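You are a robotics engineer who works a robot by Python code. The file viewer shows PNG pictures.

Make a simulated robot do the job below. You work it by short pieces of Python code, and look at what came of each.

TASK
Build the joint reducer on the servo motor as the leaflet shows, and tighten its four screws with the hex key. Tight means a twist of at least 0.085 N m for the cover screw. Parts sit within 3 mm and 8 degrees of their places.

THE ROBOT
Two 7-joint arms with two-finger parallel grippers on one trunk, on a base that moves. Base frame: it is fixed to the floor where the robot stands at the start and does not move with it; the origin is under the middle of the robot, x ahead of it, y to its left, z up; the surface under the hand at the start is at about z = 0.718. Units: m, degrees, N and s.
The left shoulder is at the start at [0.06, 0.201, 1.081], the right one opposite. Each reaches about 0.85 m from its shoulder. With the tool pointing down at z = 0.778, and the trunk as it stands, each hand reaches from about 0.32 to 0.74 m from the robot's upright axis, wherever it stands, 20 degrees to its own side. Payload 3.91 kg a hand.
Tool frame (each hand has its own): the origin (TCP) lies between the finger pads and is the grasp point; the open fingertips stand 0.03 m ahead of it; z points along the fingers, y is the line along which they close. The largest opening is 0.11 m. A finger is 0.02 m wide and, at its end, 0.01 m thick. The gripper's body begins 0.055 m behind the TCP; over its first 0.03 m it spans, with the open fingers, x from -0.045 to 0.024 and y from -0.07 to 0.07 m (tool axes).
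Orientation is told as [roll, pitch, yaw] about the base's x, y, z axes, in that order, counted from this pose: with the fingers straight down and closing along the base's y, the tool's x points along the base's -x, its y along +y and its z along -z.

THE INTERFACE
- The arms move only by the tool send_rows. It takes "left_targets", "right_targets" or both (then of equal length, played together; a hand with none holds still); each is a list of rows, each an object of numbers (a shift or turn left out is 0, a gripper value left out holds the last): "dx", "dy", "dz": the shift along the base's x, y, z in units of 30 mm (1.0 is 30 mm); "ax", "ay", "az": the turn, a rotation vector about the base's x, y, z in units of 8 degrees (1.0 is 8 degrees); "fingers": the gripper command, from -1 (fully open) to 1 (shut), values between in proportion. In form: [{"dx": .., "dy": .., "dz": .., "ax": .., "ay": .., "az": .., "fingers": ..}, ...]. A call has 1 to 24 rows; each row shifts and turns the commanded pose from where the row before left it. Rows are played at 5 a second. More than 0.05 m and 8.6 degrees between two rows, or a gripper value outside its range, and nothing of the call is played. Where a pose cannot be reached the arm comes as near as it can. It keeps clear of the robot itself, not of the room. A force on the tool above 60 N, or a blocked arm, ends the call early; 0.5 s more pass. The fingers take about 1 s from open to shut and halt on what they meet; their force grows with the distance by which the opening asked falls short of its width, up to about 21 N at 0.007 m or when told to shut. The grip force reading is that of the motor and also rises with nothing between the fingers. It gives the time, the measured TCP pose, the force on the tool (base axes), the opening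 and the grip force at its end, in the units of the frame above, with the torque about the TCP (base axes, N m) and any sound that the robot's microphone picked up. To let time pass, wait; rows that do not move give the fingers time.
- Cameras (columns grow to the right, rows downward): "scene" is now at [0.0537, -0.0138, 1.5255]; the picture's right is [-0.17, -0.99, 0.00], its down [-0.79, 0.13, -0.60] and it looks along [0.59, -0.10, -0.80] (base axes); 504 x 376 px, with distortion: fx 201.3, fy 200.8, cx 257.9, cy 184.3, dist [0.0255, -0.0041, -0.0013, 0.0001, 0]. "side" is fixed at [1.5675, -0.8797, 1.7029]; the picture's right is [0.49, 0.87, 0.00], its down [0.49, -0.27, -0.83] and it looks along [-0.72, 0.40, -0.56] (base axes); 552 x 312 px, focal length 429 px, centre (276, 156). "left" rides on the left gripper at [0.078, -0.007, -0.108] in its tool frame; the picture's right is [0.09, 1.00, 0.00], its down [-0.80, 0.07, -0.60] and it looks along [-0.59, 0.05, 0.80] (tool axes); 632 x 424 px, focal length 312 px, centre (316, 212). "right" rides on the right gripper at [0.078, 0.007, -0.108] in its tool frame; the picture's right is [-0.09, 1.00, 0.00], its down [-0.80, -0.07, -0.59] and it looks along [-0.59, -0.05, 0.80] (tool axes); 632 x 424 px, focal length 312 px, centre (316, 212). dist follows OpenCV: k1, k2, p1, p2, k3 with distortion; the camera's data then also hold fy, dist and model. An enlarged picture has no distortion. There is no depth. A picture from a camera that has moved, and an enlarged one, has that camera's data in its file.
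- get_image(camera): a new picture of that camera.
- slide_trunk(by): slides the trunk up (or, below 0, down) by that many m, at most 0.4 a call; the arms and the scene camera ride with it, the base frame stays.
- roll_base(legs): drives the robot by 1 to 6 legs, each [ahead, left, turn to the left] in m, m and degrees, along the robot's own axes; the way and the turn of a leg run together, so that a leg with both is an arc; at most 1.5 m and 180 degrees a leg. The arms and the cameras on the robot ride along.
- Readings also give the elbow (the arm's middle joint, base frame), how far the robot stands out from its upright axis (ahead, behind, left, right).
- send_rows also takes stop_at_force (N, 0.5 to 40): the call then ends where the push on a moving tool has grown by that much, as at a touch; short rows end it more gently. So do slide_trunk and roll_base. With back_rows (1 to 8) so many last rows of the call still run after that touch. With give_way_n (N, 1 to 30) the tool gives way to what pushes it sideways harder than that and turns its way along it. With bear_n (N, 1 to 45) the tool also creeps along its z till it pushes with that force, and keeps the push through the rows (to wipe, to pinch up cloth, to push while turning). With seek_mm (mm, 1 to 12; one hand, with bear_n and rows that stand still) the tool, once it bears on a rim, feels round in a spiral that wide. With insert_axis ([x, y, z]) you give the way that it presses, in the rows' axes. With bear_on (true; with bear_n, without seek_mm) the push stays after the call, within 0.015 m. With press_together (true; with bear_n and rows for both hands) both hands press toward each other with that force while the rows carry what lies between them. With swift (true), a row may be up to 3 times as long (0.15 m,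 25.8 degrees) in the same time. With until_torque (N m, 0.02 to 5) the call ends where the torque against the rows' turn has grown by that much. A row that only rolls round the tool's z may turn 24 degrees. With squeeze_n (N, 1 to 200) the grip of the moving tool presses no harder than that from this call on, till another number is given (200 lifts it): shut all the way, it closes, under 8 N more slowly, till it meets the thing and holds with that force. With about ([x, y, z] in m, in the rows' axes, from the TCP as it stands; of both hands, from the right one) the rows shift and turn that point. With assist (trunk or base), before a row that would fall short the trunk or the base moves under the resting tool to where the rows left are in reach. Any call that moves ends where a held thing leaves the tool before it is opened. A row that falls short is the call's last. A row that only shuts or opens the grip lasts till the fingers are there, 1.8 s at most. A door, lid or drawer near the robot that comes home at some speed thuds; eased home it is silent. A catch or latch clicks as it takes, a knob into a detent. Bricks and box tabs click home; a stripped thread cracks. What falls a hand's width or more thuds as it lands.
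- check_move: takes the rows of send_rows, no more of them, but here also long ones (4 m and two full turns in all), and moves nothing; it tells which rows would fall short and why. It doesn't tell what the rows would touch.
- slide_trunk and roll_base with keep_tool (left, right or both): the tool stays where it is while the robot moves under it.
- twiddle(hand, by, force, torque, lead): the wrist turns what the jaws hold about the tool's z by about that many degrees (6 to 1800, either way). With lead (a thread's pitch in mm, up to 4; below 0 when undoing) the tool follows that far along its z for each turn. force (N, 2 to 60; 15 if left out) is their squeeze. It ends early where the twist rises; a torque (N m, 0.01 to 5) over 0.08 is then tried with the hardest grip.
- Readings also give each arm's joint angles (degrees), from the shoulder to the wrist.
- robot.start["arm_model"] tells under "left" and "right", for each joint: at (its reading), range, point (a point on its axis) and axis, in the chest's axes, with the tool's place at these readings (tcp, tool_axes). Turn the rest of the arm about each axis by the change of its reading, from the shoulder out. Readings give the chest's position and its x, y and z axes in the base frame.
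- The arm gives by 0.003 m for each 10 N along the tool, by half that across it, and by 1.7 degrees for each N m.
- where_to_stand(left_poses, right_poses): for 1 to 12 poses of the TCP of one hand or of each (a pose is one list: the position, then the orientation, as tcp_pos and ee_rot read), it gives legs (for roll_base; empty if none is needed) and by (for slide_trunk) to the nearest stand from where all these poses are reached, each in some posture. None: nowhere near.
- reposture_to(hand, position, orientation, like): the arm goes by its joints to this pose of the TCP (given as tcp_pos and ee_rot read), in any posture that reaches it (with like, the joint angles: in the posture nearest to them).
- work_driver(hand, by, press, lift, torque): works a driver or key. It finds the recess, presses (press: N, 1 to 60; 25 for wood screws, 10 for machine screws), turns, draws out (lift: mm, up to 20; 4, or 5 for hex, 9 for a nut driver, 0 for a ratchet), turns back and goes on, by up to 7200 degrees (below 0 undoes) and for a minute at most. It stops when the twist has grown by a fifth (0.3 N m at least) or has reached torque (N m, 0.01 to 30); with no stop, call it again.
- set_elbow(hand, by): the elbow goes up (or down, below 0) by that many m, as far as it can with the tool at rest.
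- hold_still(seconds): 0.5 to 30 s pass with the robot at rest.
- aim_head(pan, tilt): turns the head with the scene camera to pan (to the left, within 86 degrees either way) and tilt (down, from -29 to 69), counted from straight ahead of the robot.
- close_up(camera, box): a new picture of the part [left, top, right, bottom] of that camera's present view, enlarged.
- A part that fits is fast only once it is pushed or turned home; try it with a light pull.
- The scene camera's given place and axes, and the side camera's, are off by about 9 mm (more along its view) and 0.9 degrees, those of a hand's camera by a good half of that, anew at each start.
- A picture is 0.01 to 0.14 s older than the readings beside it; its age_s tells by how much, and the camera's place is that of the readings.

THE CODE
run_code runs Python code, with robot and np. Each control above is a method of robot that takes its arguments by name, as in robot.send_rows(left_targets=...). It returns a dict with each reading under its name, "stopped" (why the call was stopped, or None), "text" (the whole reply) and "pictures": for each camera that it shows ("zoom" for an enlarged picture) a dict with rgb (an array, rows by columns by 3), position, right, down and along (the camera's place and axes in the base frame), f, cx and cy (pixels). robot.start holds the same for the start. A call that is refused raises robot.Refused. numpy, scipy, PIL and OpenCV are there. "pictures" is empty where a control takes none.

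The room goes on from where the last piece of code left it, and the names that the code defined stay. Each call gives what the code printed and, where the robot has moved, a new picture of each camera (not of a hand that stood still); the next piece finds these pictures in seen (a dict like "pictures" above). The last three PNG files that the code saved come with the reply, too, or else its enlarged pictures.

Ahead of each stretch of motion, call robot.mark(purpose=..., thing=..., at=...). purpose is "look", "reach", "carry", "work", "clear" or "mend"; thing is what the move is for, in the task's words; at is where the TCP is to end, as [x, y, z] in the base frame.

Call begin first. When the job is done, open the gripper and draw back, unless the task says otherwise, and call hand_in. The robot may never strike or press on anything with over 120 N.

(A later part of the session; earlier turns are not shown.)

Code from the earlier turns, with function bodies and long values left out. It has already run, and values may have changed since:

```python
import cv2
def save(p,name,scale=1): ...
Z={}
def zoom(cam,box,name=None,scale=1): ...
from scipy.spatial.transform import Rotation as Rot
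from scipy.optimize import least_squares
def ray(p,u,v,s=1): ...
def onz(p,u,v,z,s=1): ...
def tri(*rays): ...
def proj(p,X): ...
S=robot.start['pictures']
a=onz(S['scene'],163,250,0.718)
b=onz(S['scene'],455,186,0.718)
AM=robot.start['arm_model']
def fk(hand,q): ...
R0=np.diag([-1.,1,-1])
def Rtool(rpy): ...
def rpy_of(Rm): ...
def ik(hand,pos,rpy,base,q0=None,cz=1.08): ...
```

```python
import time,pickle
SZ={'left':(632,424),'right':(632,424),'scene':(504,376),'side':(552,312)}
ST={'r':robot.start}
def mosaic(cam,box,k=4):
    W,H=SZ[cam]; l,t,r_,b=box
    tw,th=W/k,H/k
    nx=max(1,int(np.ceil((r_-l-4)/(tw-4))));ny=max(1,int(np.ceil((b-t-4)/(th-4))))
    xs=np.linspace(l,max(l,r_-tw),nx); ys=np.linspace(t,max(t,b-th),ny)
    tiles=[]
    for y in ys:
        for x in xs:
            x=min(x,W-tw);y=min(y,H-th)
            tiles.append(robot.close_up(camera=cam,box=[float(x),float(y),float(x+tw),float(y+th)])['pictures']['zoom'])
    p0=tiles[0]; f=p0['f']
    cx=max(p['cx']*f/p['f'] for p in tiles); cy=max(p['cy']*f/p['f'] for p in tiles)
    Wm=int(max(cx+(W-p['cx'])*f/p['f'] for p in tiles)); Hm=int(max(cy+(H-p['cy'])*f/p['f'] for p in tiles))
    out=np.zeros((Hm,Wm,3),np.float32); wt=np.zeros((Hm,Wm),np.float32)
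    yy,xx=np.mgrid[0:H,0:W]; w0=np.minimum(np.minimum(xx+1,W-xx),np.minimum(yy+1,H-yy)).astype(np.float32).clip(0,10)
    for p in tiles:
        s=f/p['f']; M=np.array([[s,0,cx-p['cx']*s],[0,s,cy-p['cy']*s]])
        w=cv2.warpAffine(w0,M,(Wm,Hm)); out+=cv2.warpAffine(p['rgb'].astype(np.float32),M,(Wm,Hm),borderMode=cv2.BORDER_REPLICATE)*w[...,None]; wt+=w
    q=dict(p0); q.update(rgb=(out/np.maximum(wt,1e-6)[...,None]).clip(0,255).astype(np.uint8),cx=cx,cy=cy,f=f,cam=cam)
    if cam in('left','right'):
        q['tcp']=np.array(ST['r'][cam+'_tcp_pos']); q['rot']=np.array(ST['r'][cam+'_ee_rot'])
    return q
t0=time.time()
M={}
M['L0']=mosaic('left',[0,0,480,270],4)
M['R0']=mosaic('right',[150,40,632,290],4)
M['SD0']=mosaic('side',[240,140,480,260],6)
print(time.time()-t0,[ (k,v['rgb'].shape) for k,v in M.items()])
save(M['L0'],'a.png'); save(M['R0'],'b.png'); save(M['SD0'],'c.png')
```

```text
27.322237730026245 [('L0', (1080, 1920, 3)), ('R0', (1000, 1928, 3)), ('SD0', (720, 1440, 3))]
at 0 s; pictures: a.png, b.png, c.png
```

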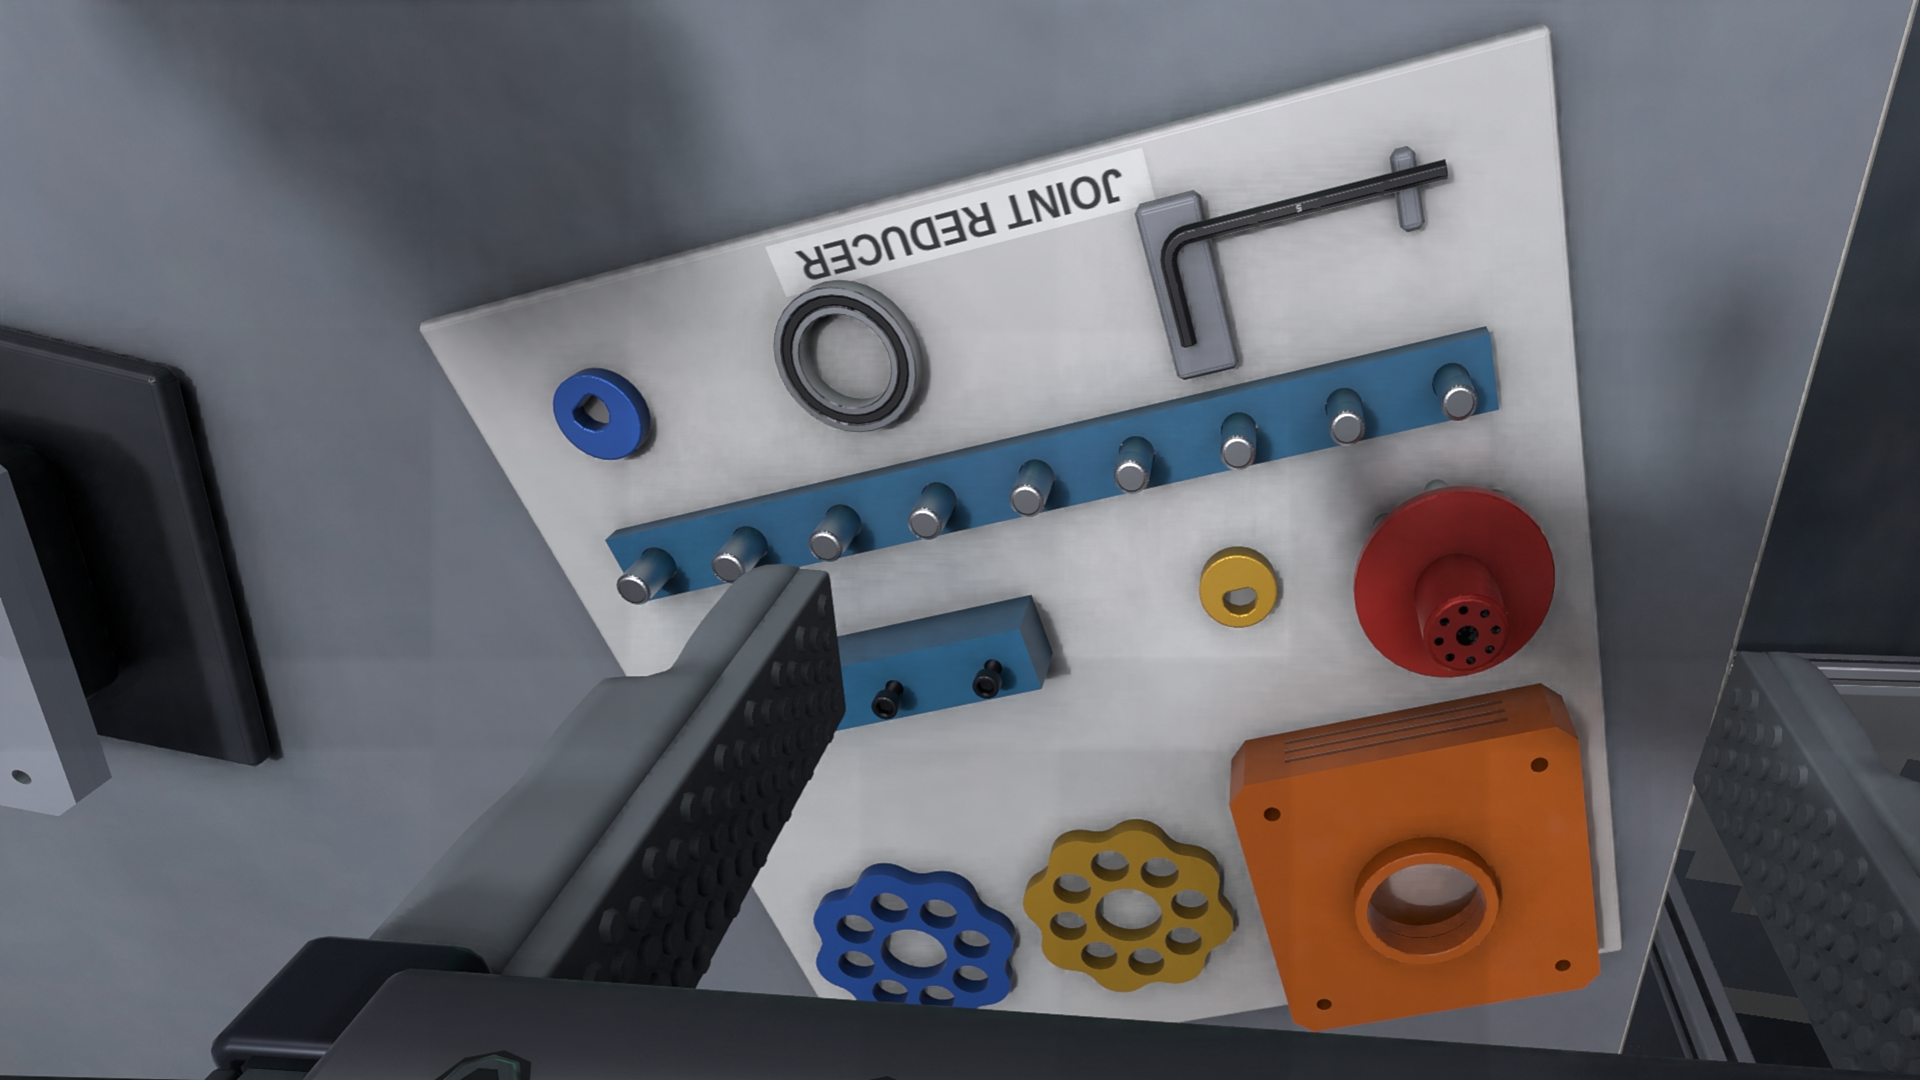

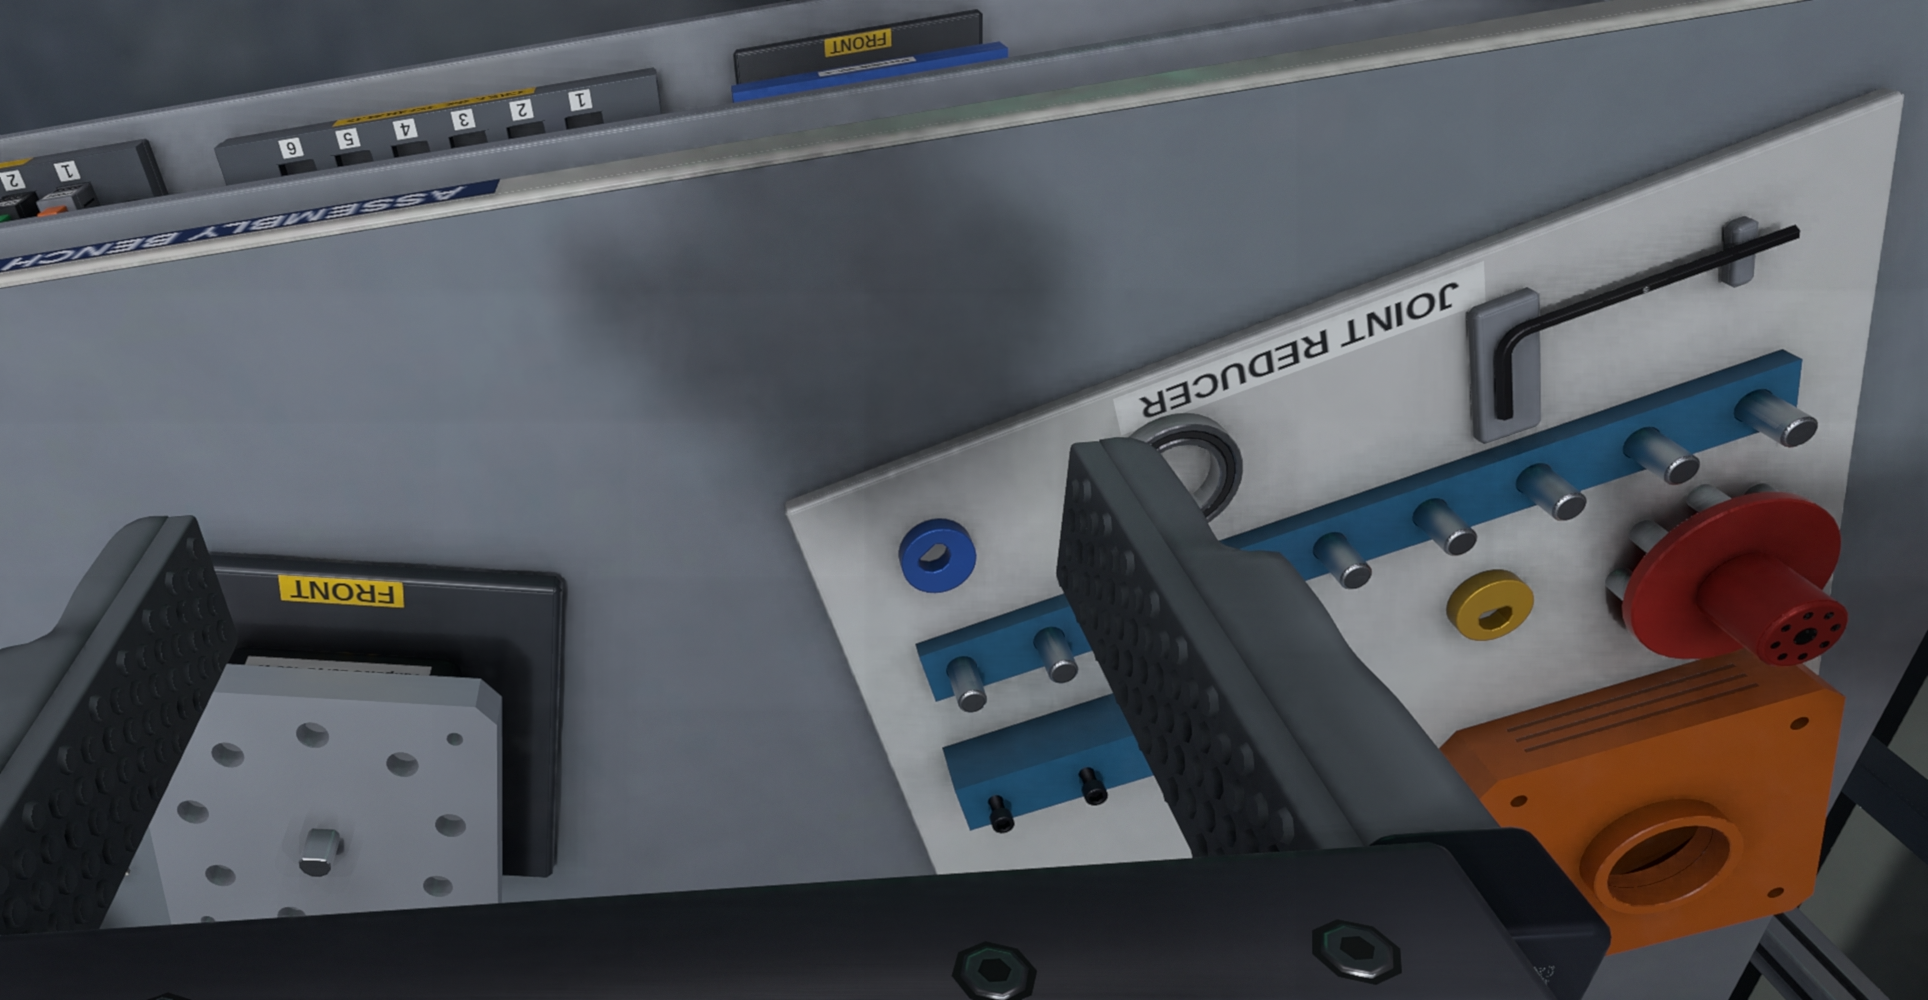

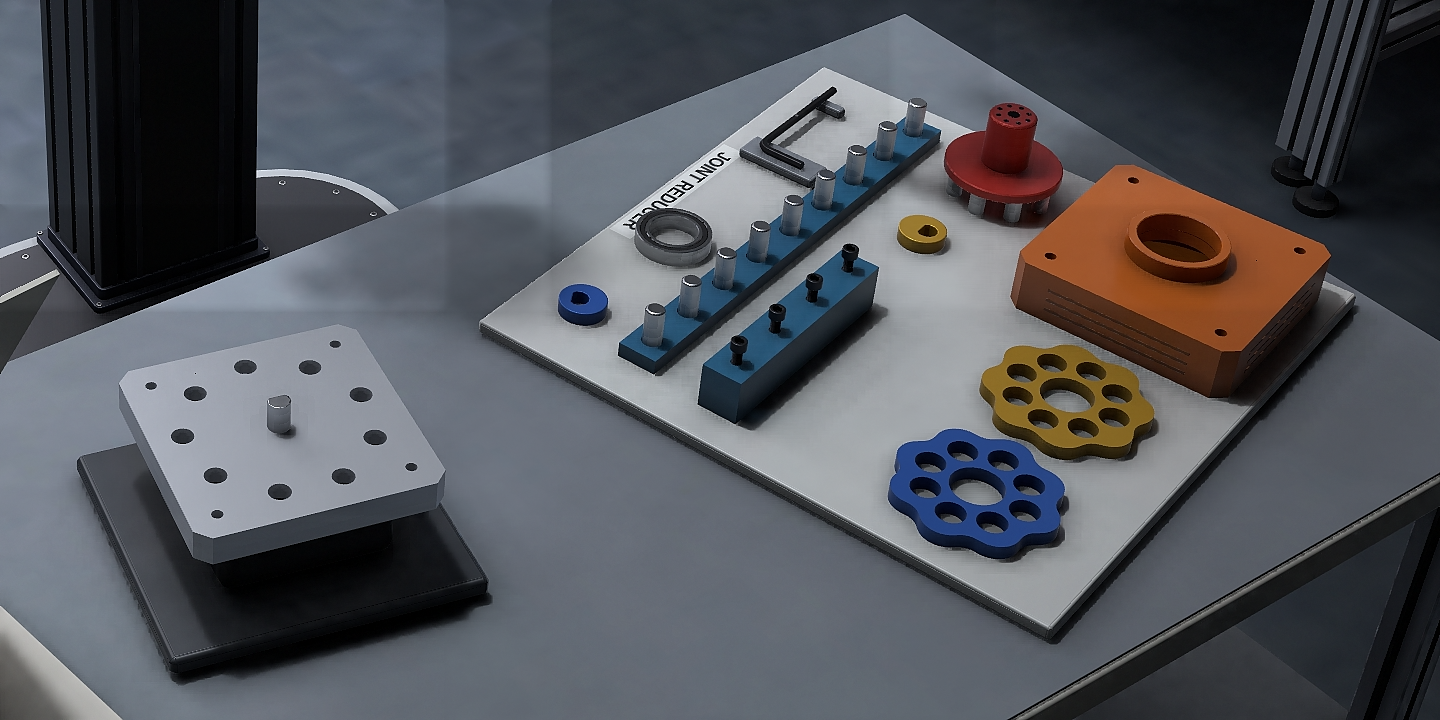

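```python
def rd(r,show=True):
    ST['r']={**ST['r'],**{k:v for k,v in r.items() if k!='pictures'}}
    if show:
        print('t',r.get('clock'),'stopped:',r.get('stopped'))
        print('\n'.join(l for l in r['text'].split('\n') if not any(s in l for s in('chest','stands out','trunk travel','head pan','elbow'))))
    return r
robot.mark(purpose='reach',thing='stand at the bench between the parts and the servo motor',at=[0.59,-0.30,1.07])
r=rd(robot.roll_base(legs=[[0.13,-0.145,-30]]))
print(r['text'])
```

```text
t 2.2 stopped: None
clock: 2.2
left_tcp_pos: [0.5941, -0.3061, 1.0715]
left_ee_rot: [0.1, 0.1, -30.2]
left_wrist_force: [0.7, -1.0, -0.4]
left_wrist_torque: [0.0, 0.01, -0.05]
left_opening: 0.1097
left_grasp_force: 0.0
left_joint angles: [-17.3, 30.7, -2.3, 83.3, -19.1, 72.4, 22.0]
right_tcp_pos: [0.3415, -0.5412, 1.0566]
right_ee_rot: [0.0, 0.1, -30.3]
right_wrist_force: [-0.5, -0.3, -0.2]
right_wrist_torque: [0.0, 0.03, -0.01]
right_opening: 0.11
right_grasp_force: 0.1
right_joint angles: [-8.0, 14.0, 4.8, 107.1, -22.8, 65.5, 23.4]
robot x, y, heading: [0.0913, -0.1734, -30.1]
clock: 2.2
left_tcp_pos: [0.5941, -0.3061, 1.0715]
left_ee_rot: [0.1, 0.1, -30.2]
left_wrist_force: [0.7, -1.0, -0.4]
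left_wrist_torque: [0.0, 0.01, -0.05]
left_opening: 0.1097
left_grasp_force: 0.0
left_joint angles: [-17.3, 30.7, -2.3, 83.3, -19.1, 72.4, 22.0]
left_elbow: [0.4129, -0.0698, 1.3716]
right_tcp_pos: [0.3415, -0.5412, 1.0566]
right_ee_rot: [0.0, 0.1, -30.3]
right_wrist_force: [-0.5, -0.3, -0.2]
right_wrist_torque: [0.0, 0.03, -0.01]
right_opening: 0.11
right_grasp_force: 0.1
right_joint angles: [-8.0, 14.0, 4.8, 107.1, -22.8, 65.5, 23.4]
right_elbow: [0.0572, -0.5084, 1.3915]
trunk travel left (down, up): [-0.525, 0.065]
robot x, y, heading: [0.0913, -0.1734, -30.1]
stands out: [0.552, 0.287, 0.321, 0.372]
chest position: [0.0911, -0.1774, 1.0798]
chest axes: [[0.8633, -0.5047, -0.002], [0.5047, 0.8633, 0.0003], [0.0016, -0.0013, 1.0]]
head pan, tilt: [-9.5, 52.8]
at 2 s; pictures: scene, right, left, side
```

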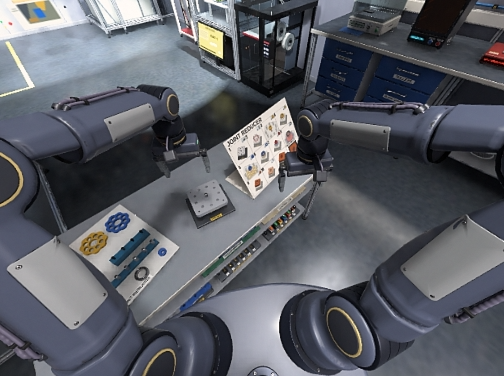

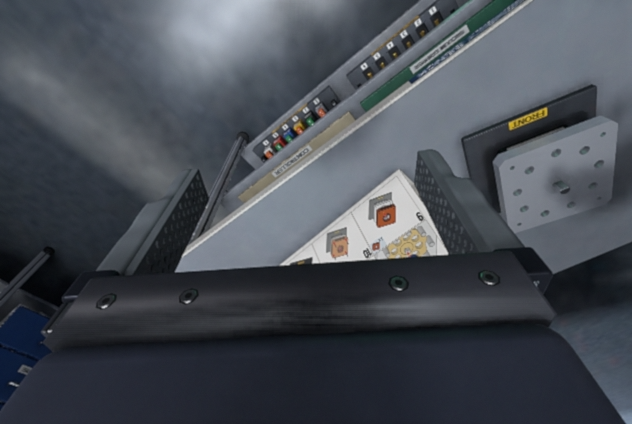

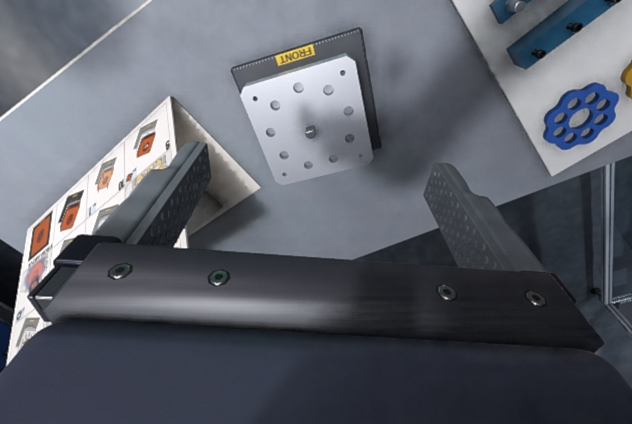

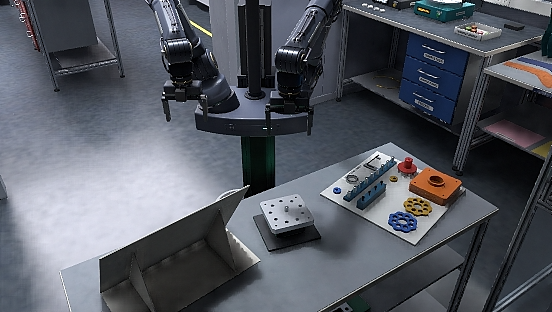

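```python
M['S1leaf']=mosaic('scene',[215,90,310,205],6)
M['L1']=mosaic('left',[215,10,400,200],6)
M['L1b']=mosaic('left',[470,0,632,180],4)
M['R1']=mosaic('right',[455,75,632,245],6)
M['R1leaf']=mosaic('right',[280,165,450,270],6)
save(M['S1leaf'],'a.png',2); save(M['L1'],'b.png'); save(M['R1'],'c.png')
```

```text
at 2 s; pictures: a.png, b.png, c.png
```

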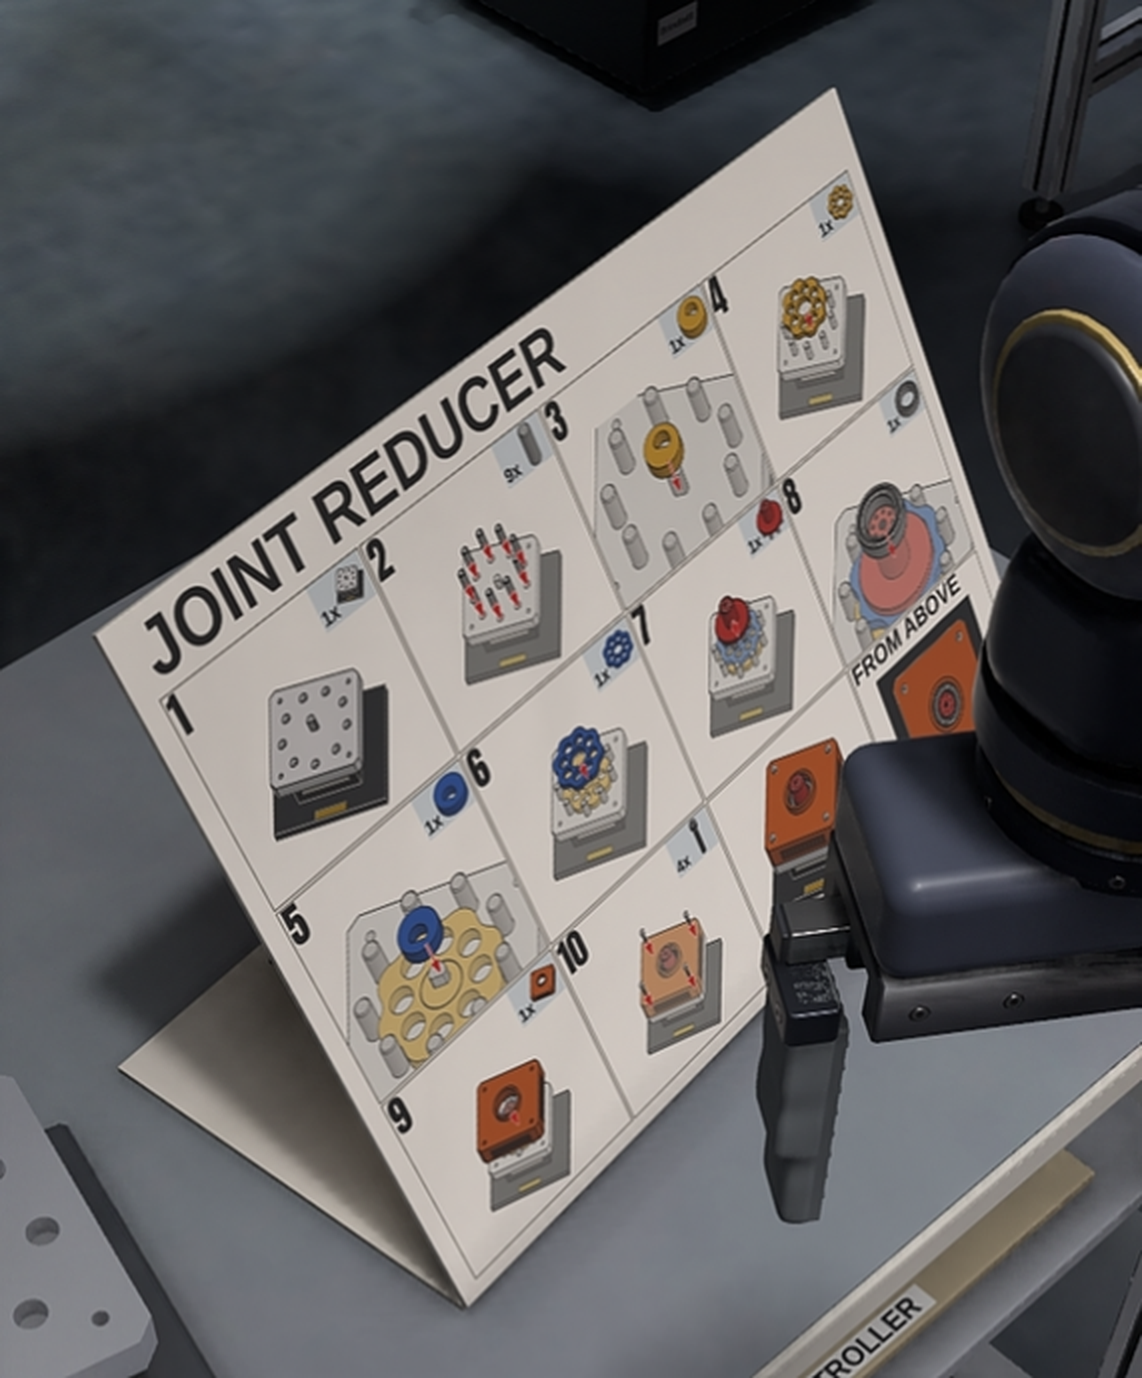

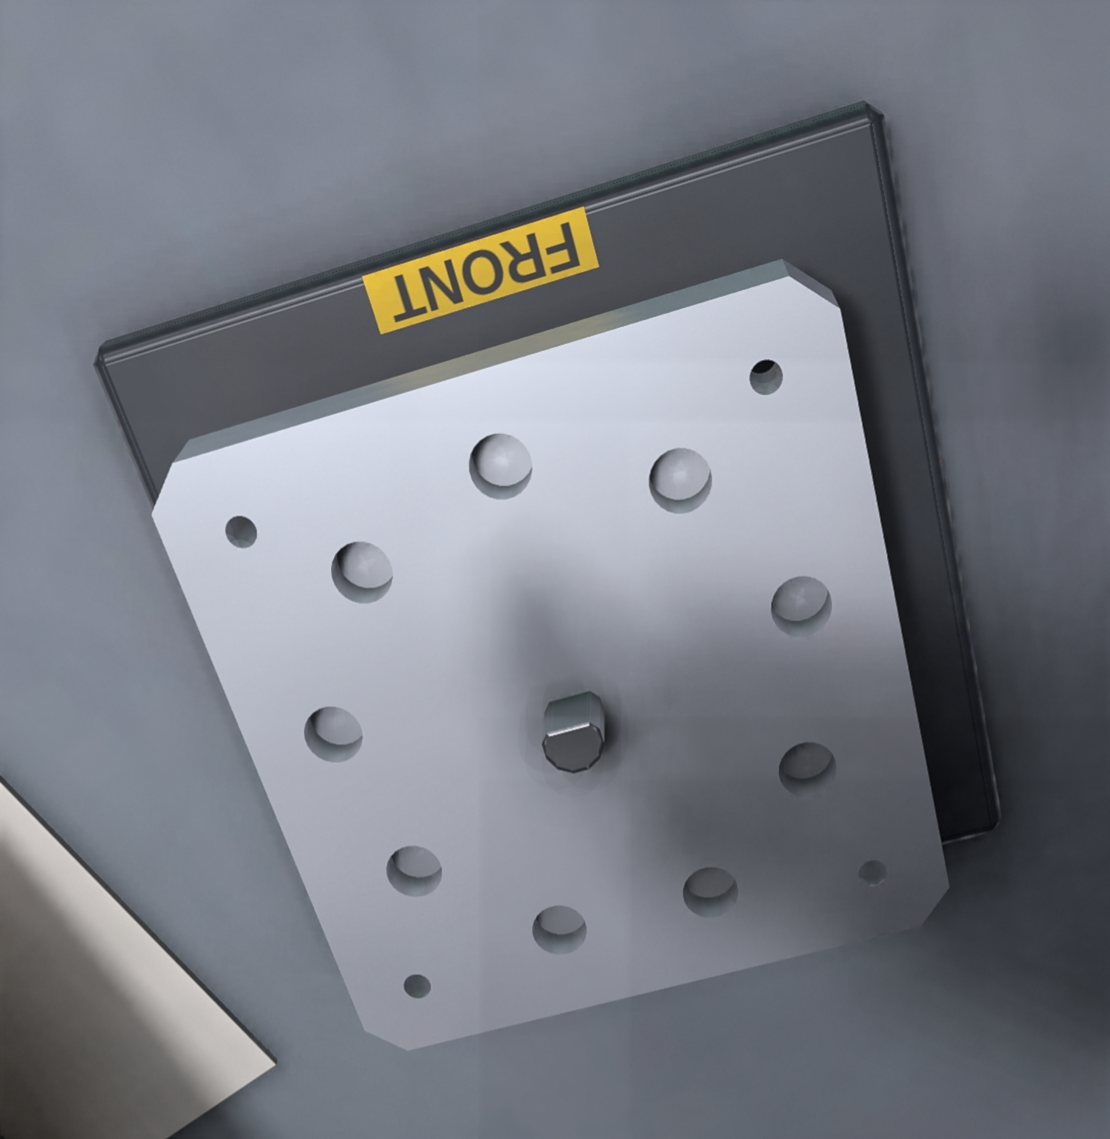

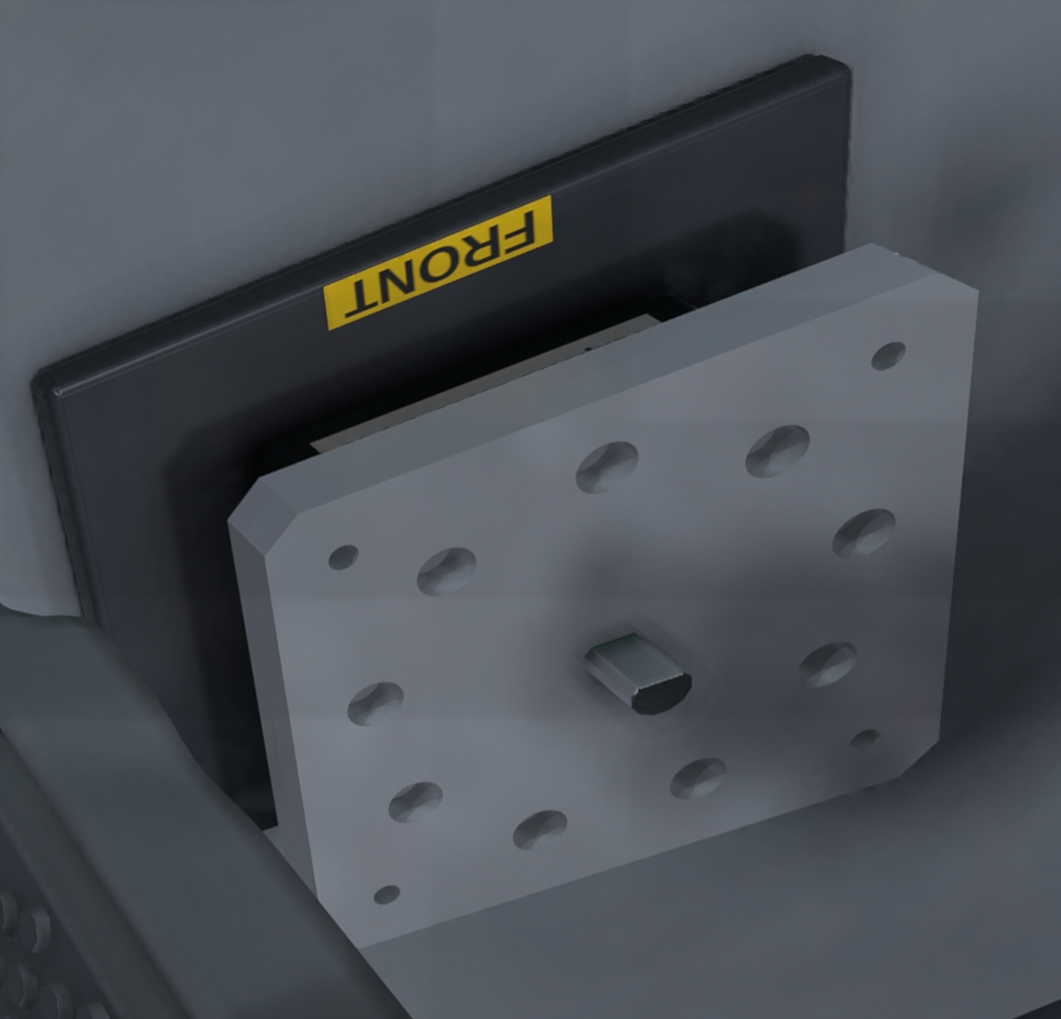

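```python
src=np.float32([[94,634],[835,88],[467,1307],[637,1115]])/2
# use grid points for the homography
src=np.float32([[160,695],[848,172],[474,1277],[633,1117],[461,756],[705,803],[378,1103]])/2
dst=np.float32([[0,0],[4,0],[0,3],[1,3],[1,1],[2,2],[0,2]])*400+50
H,_=cv2.findHomography(src,dst)
save(cv2.warpPerspective(M['S1leaf']['rgb'],H,(1700,1300),flags=cv2.INTER_CUBIC),'a.png')
save(np.rot90(M['R1leaf']['rgb'],2),'b.png',1.5)
M['L1leaf']=mosaic('left',[0,90,200,380],5)
save(np.rot90(M['L1leaf']['rgb'],2),'c.png')
```

```text
at 2 s; pictures: a.png, b.png, c.png
```

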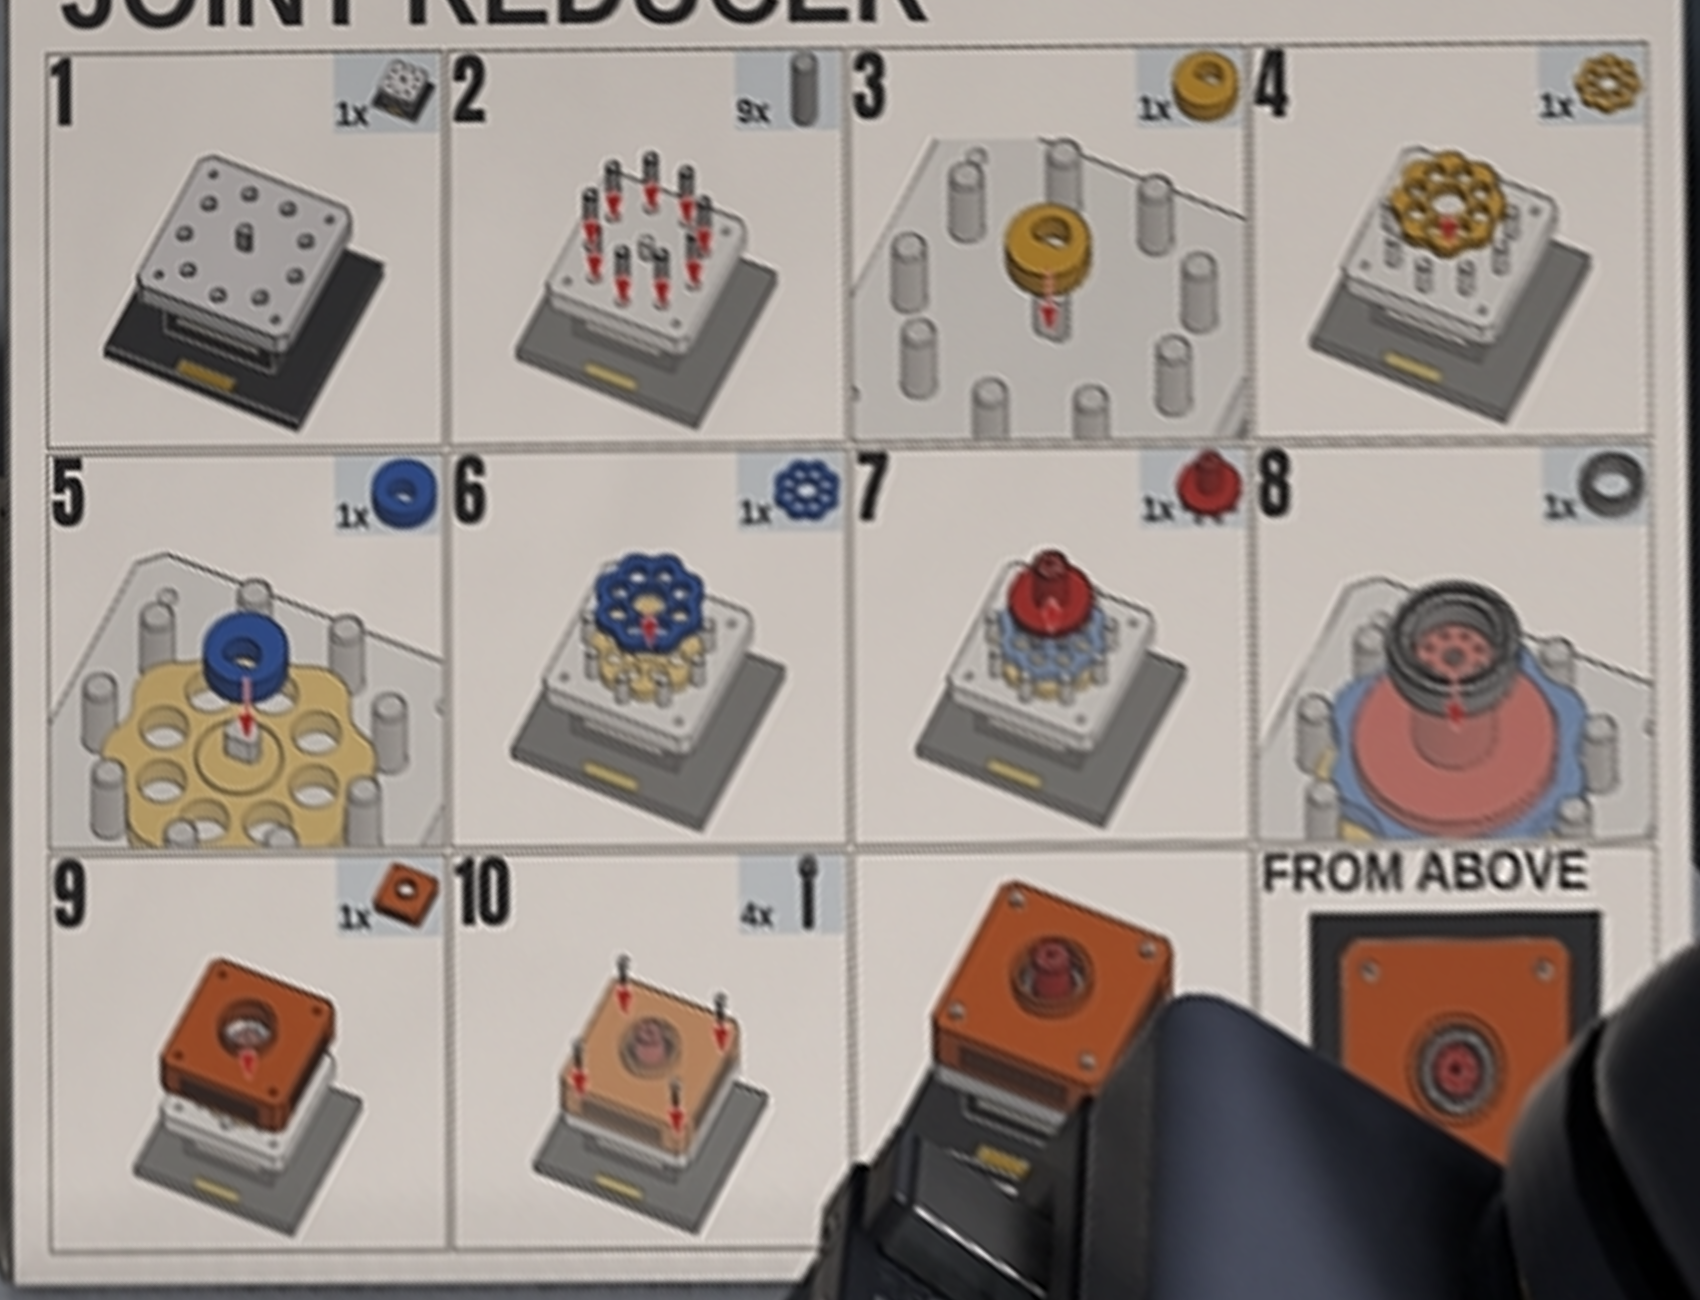

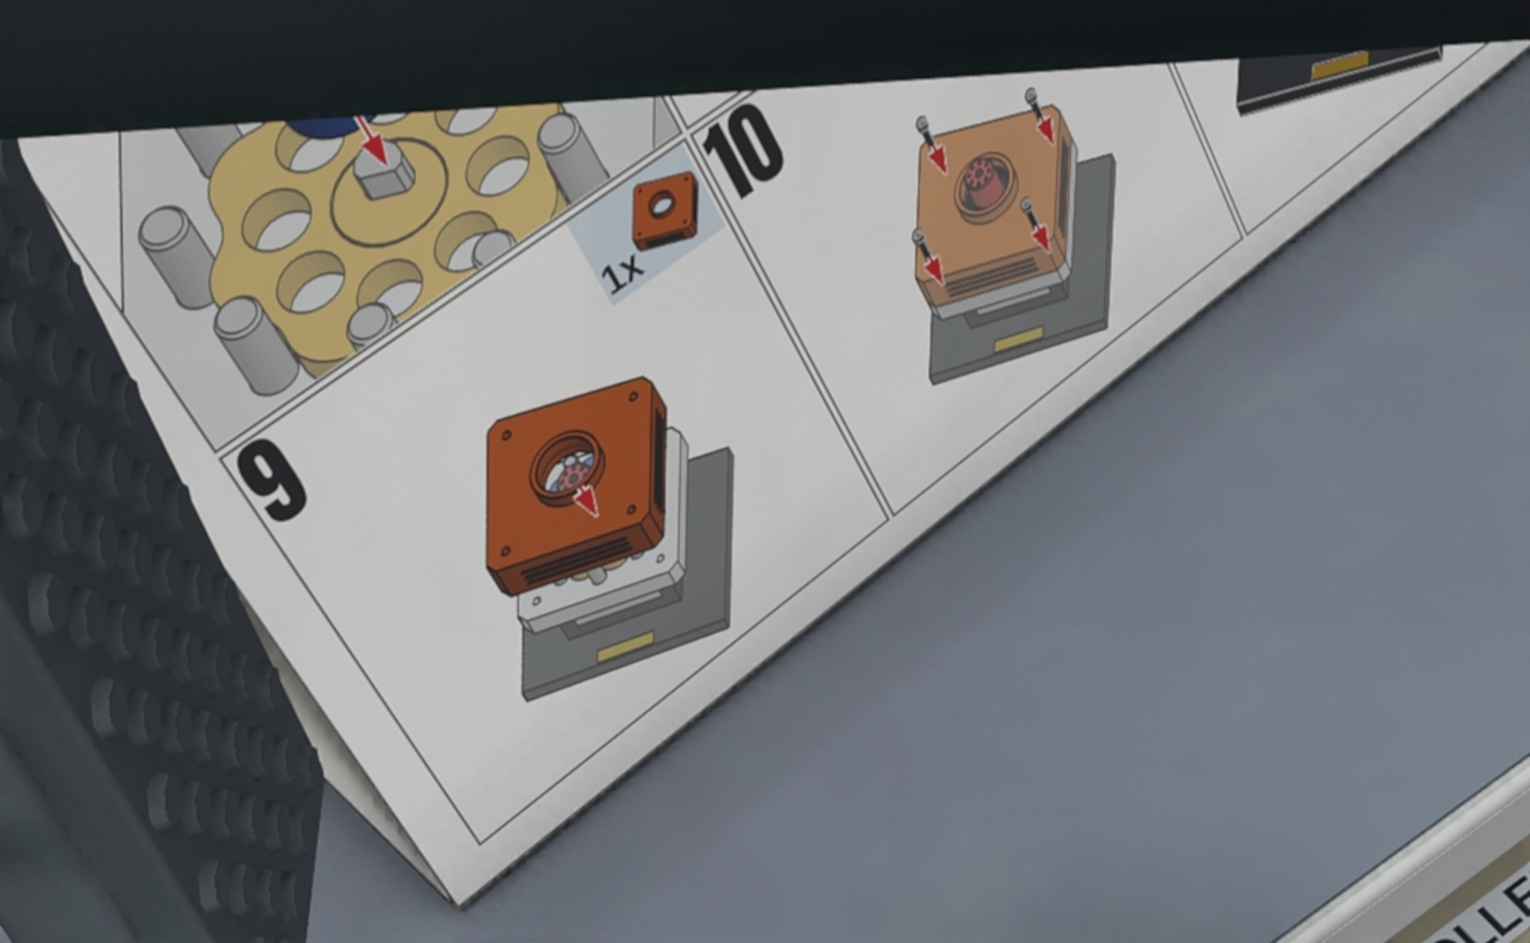

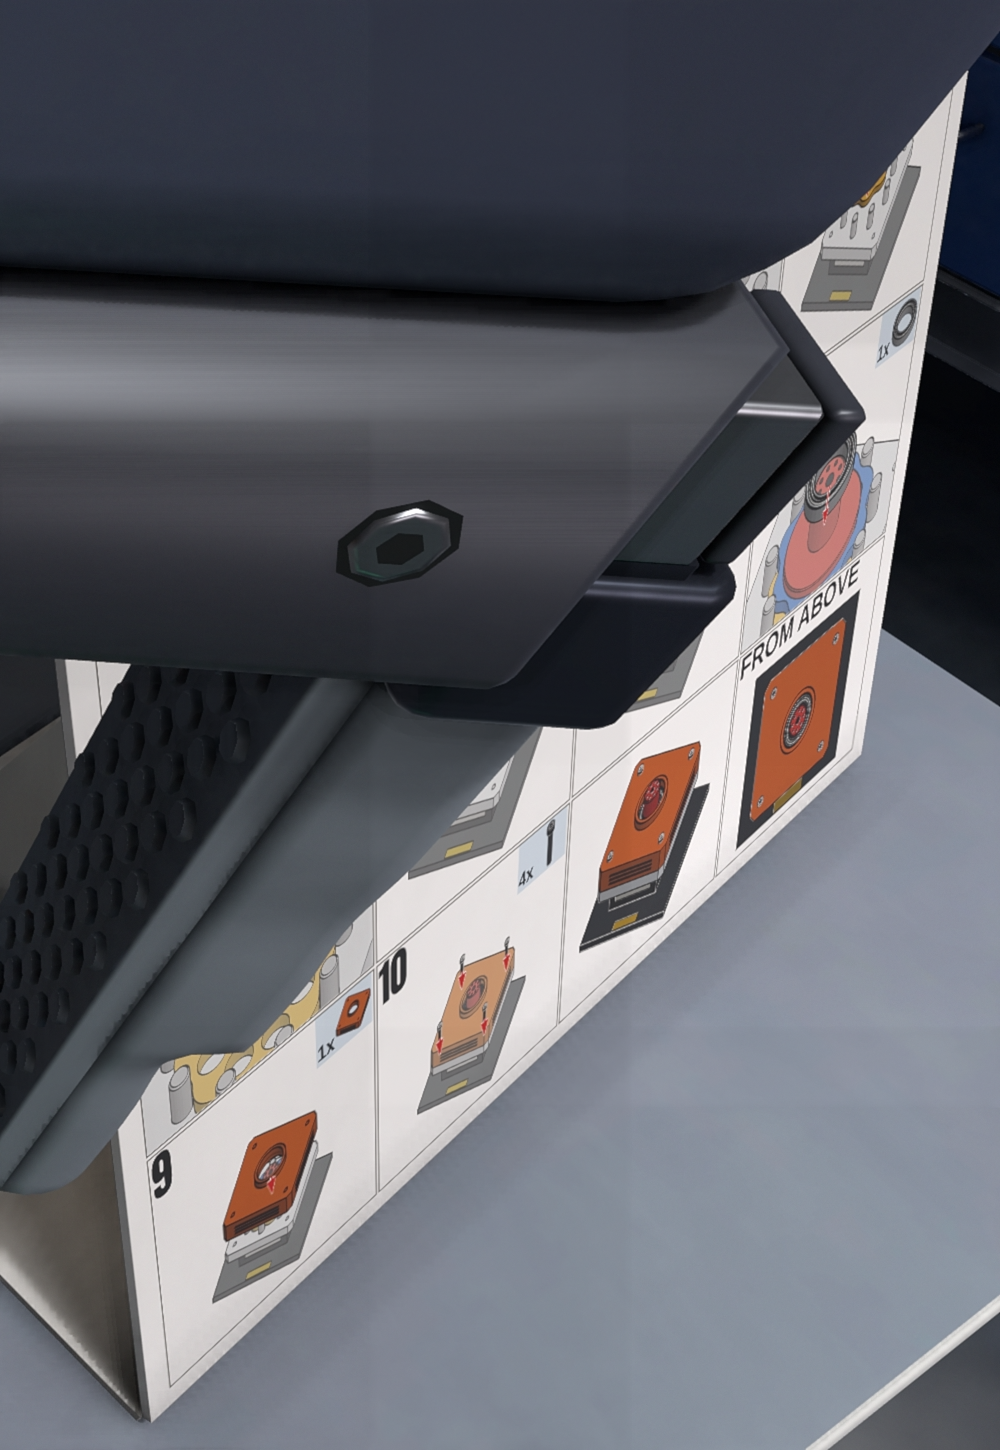

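```python
def camR(p):
    Rm=np.array([p['right'],p['down'],p['along']]).T
    U,_,Vt=np.linalg.svd(Rm); return U@Vt
for k in ['L0','L1','R0','R1']:
    p=M[k]; Rt=Rtool(p['rot'])
    print(k,p['position'],p['tcp'],'in tool',Rt.T@(np.array(p['position'])-p['tcp']),(Rt.T@camR(p)).T.ravel())
print(repr(M['L1']['position']),M['L1']['position'].tolist(),M['L1']['right'].tolist())
r=robot.get_image(camera='left'); print(r.keys()); print(r['text']); print(r['pictures']['left']['position'].tolist())
save(M['L1b'],'a.png',1.5)
```

```text
L0 [0.4255 0.1346 1.1798] [0.5028 0.1418 1.0704] in tool [ 0.0775 -0.0069 -0.1093] [ 0.0868  0.9962  0.0012 -0.8012  0.0705 -0.5942 -0.5921  0.0506  0.8043]
L1 [ 0.5256 -0.2729  1.1804] [ 0.5941 -0.3061  1.0715] in tool [ 0.0761 -0.0056 -0.1088] [ 0.0875  0.9962  0.0014 -0.801   0.0712 -0.5944 -0.5923  0.0508  0.8041]
R0 [ 0.3265 -0.1843  1.1663] [ 0.4027 -0.1908  1.0585] in tool [ 0.0762  0.0067 -0.1078] [-0.0881  0.9961  0.002  -0.8018 -0.0697 -0.5935 -0.5911 -0.0539  0.8048]
R1 [ 0.2786 -0.4971  1.1677] [ 0.3415 -0.5412  1.0566] in tool [ 0.0768  0.0063 -0.111 ] [-0.0884  0.9961 -0.0007 -0.8016 -0.0716 -0.5935 -0.5912 -0.0519  0.8048]
array([ 0.5256, -0.2729,  1.1804]) [0.5256, -0.2729, 1.1804] [0.4255, 0.905, 0.0004]
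dict_keys(['stopped', 'text', 'taken', 'pictures'])
taken
[0.5256, -0.2729, 1.1804]
at 2 s; pictures: a.png
```

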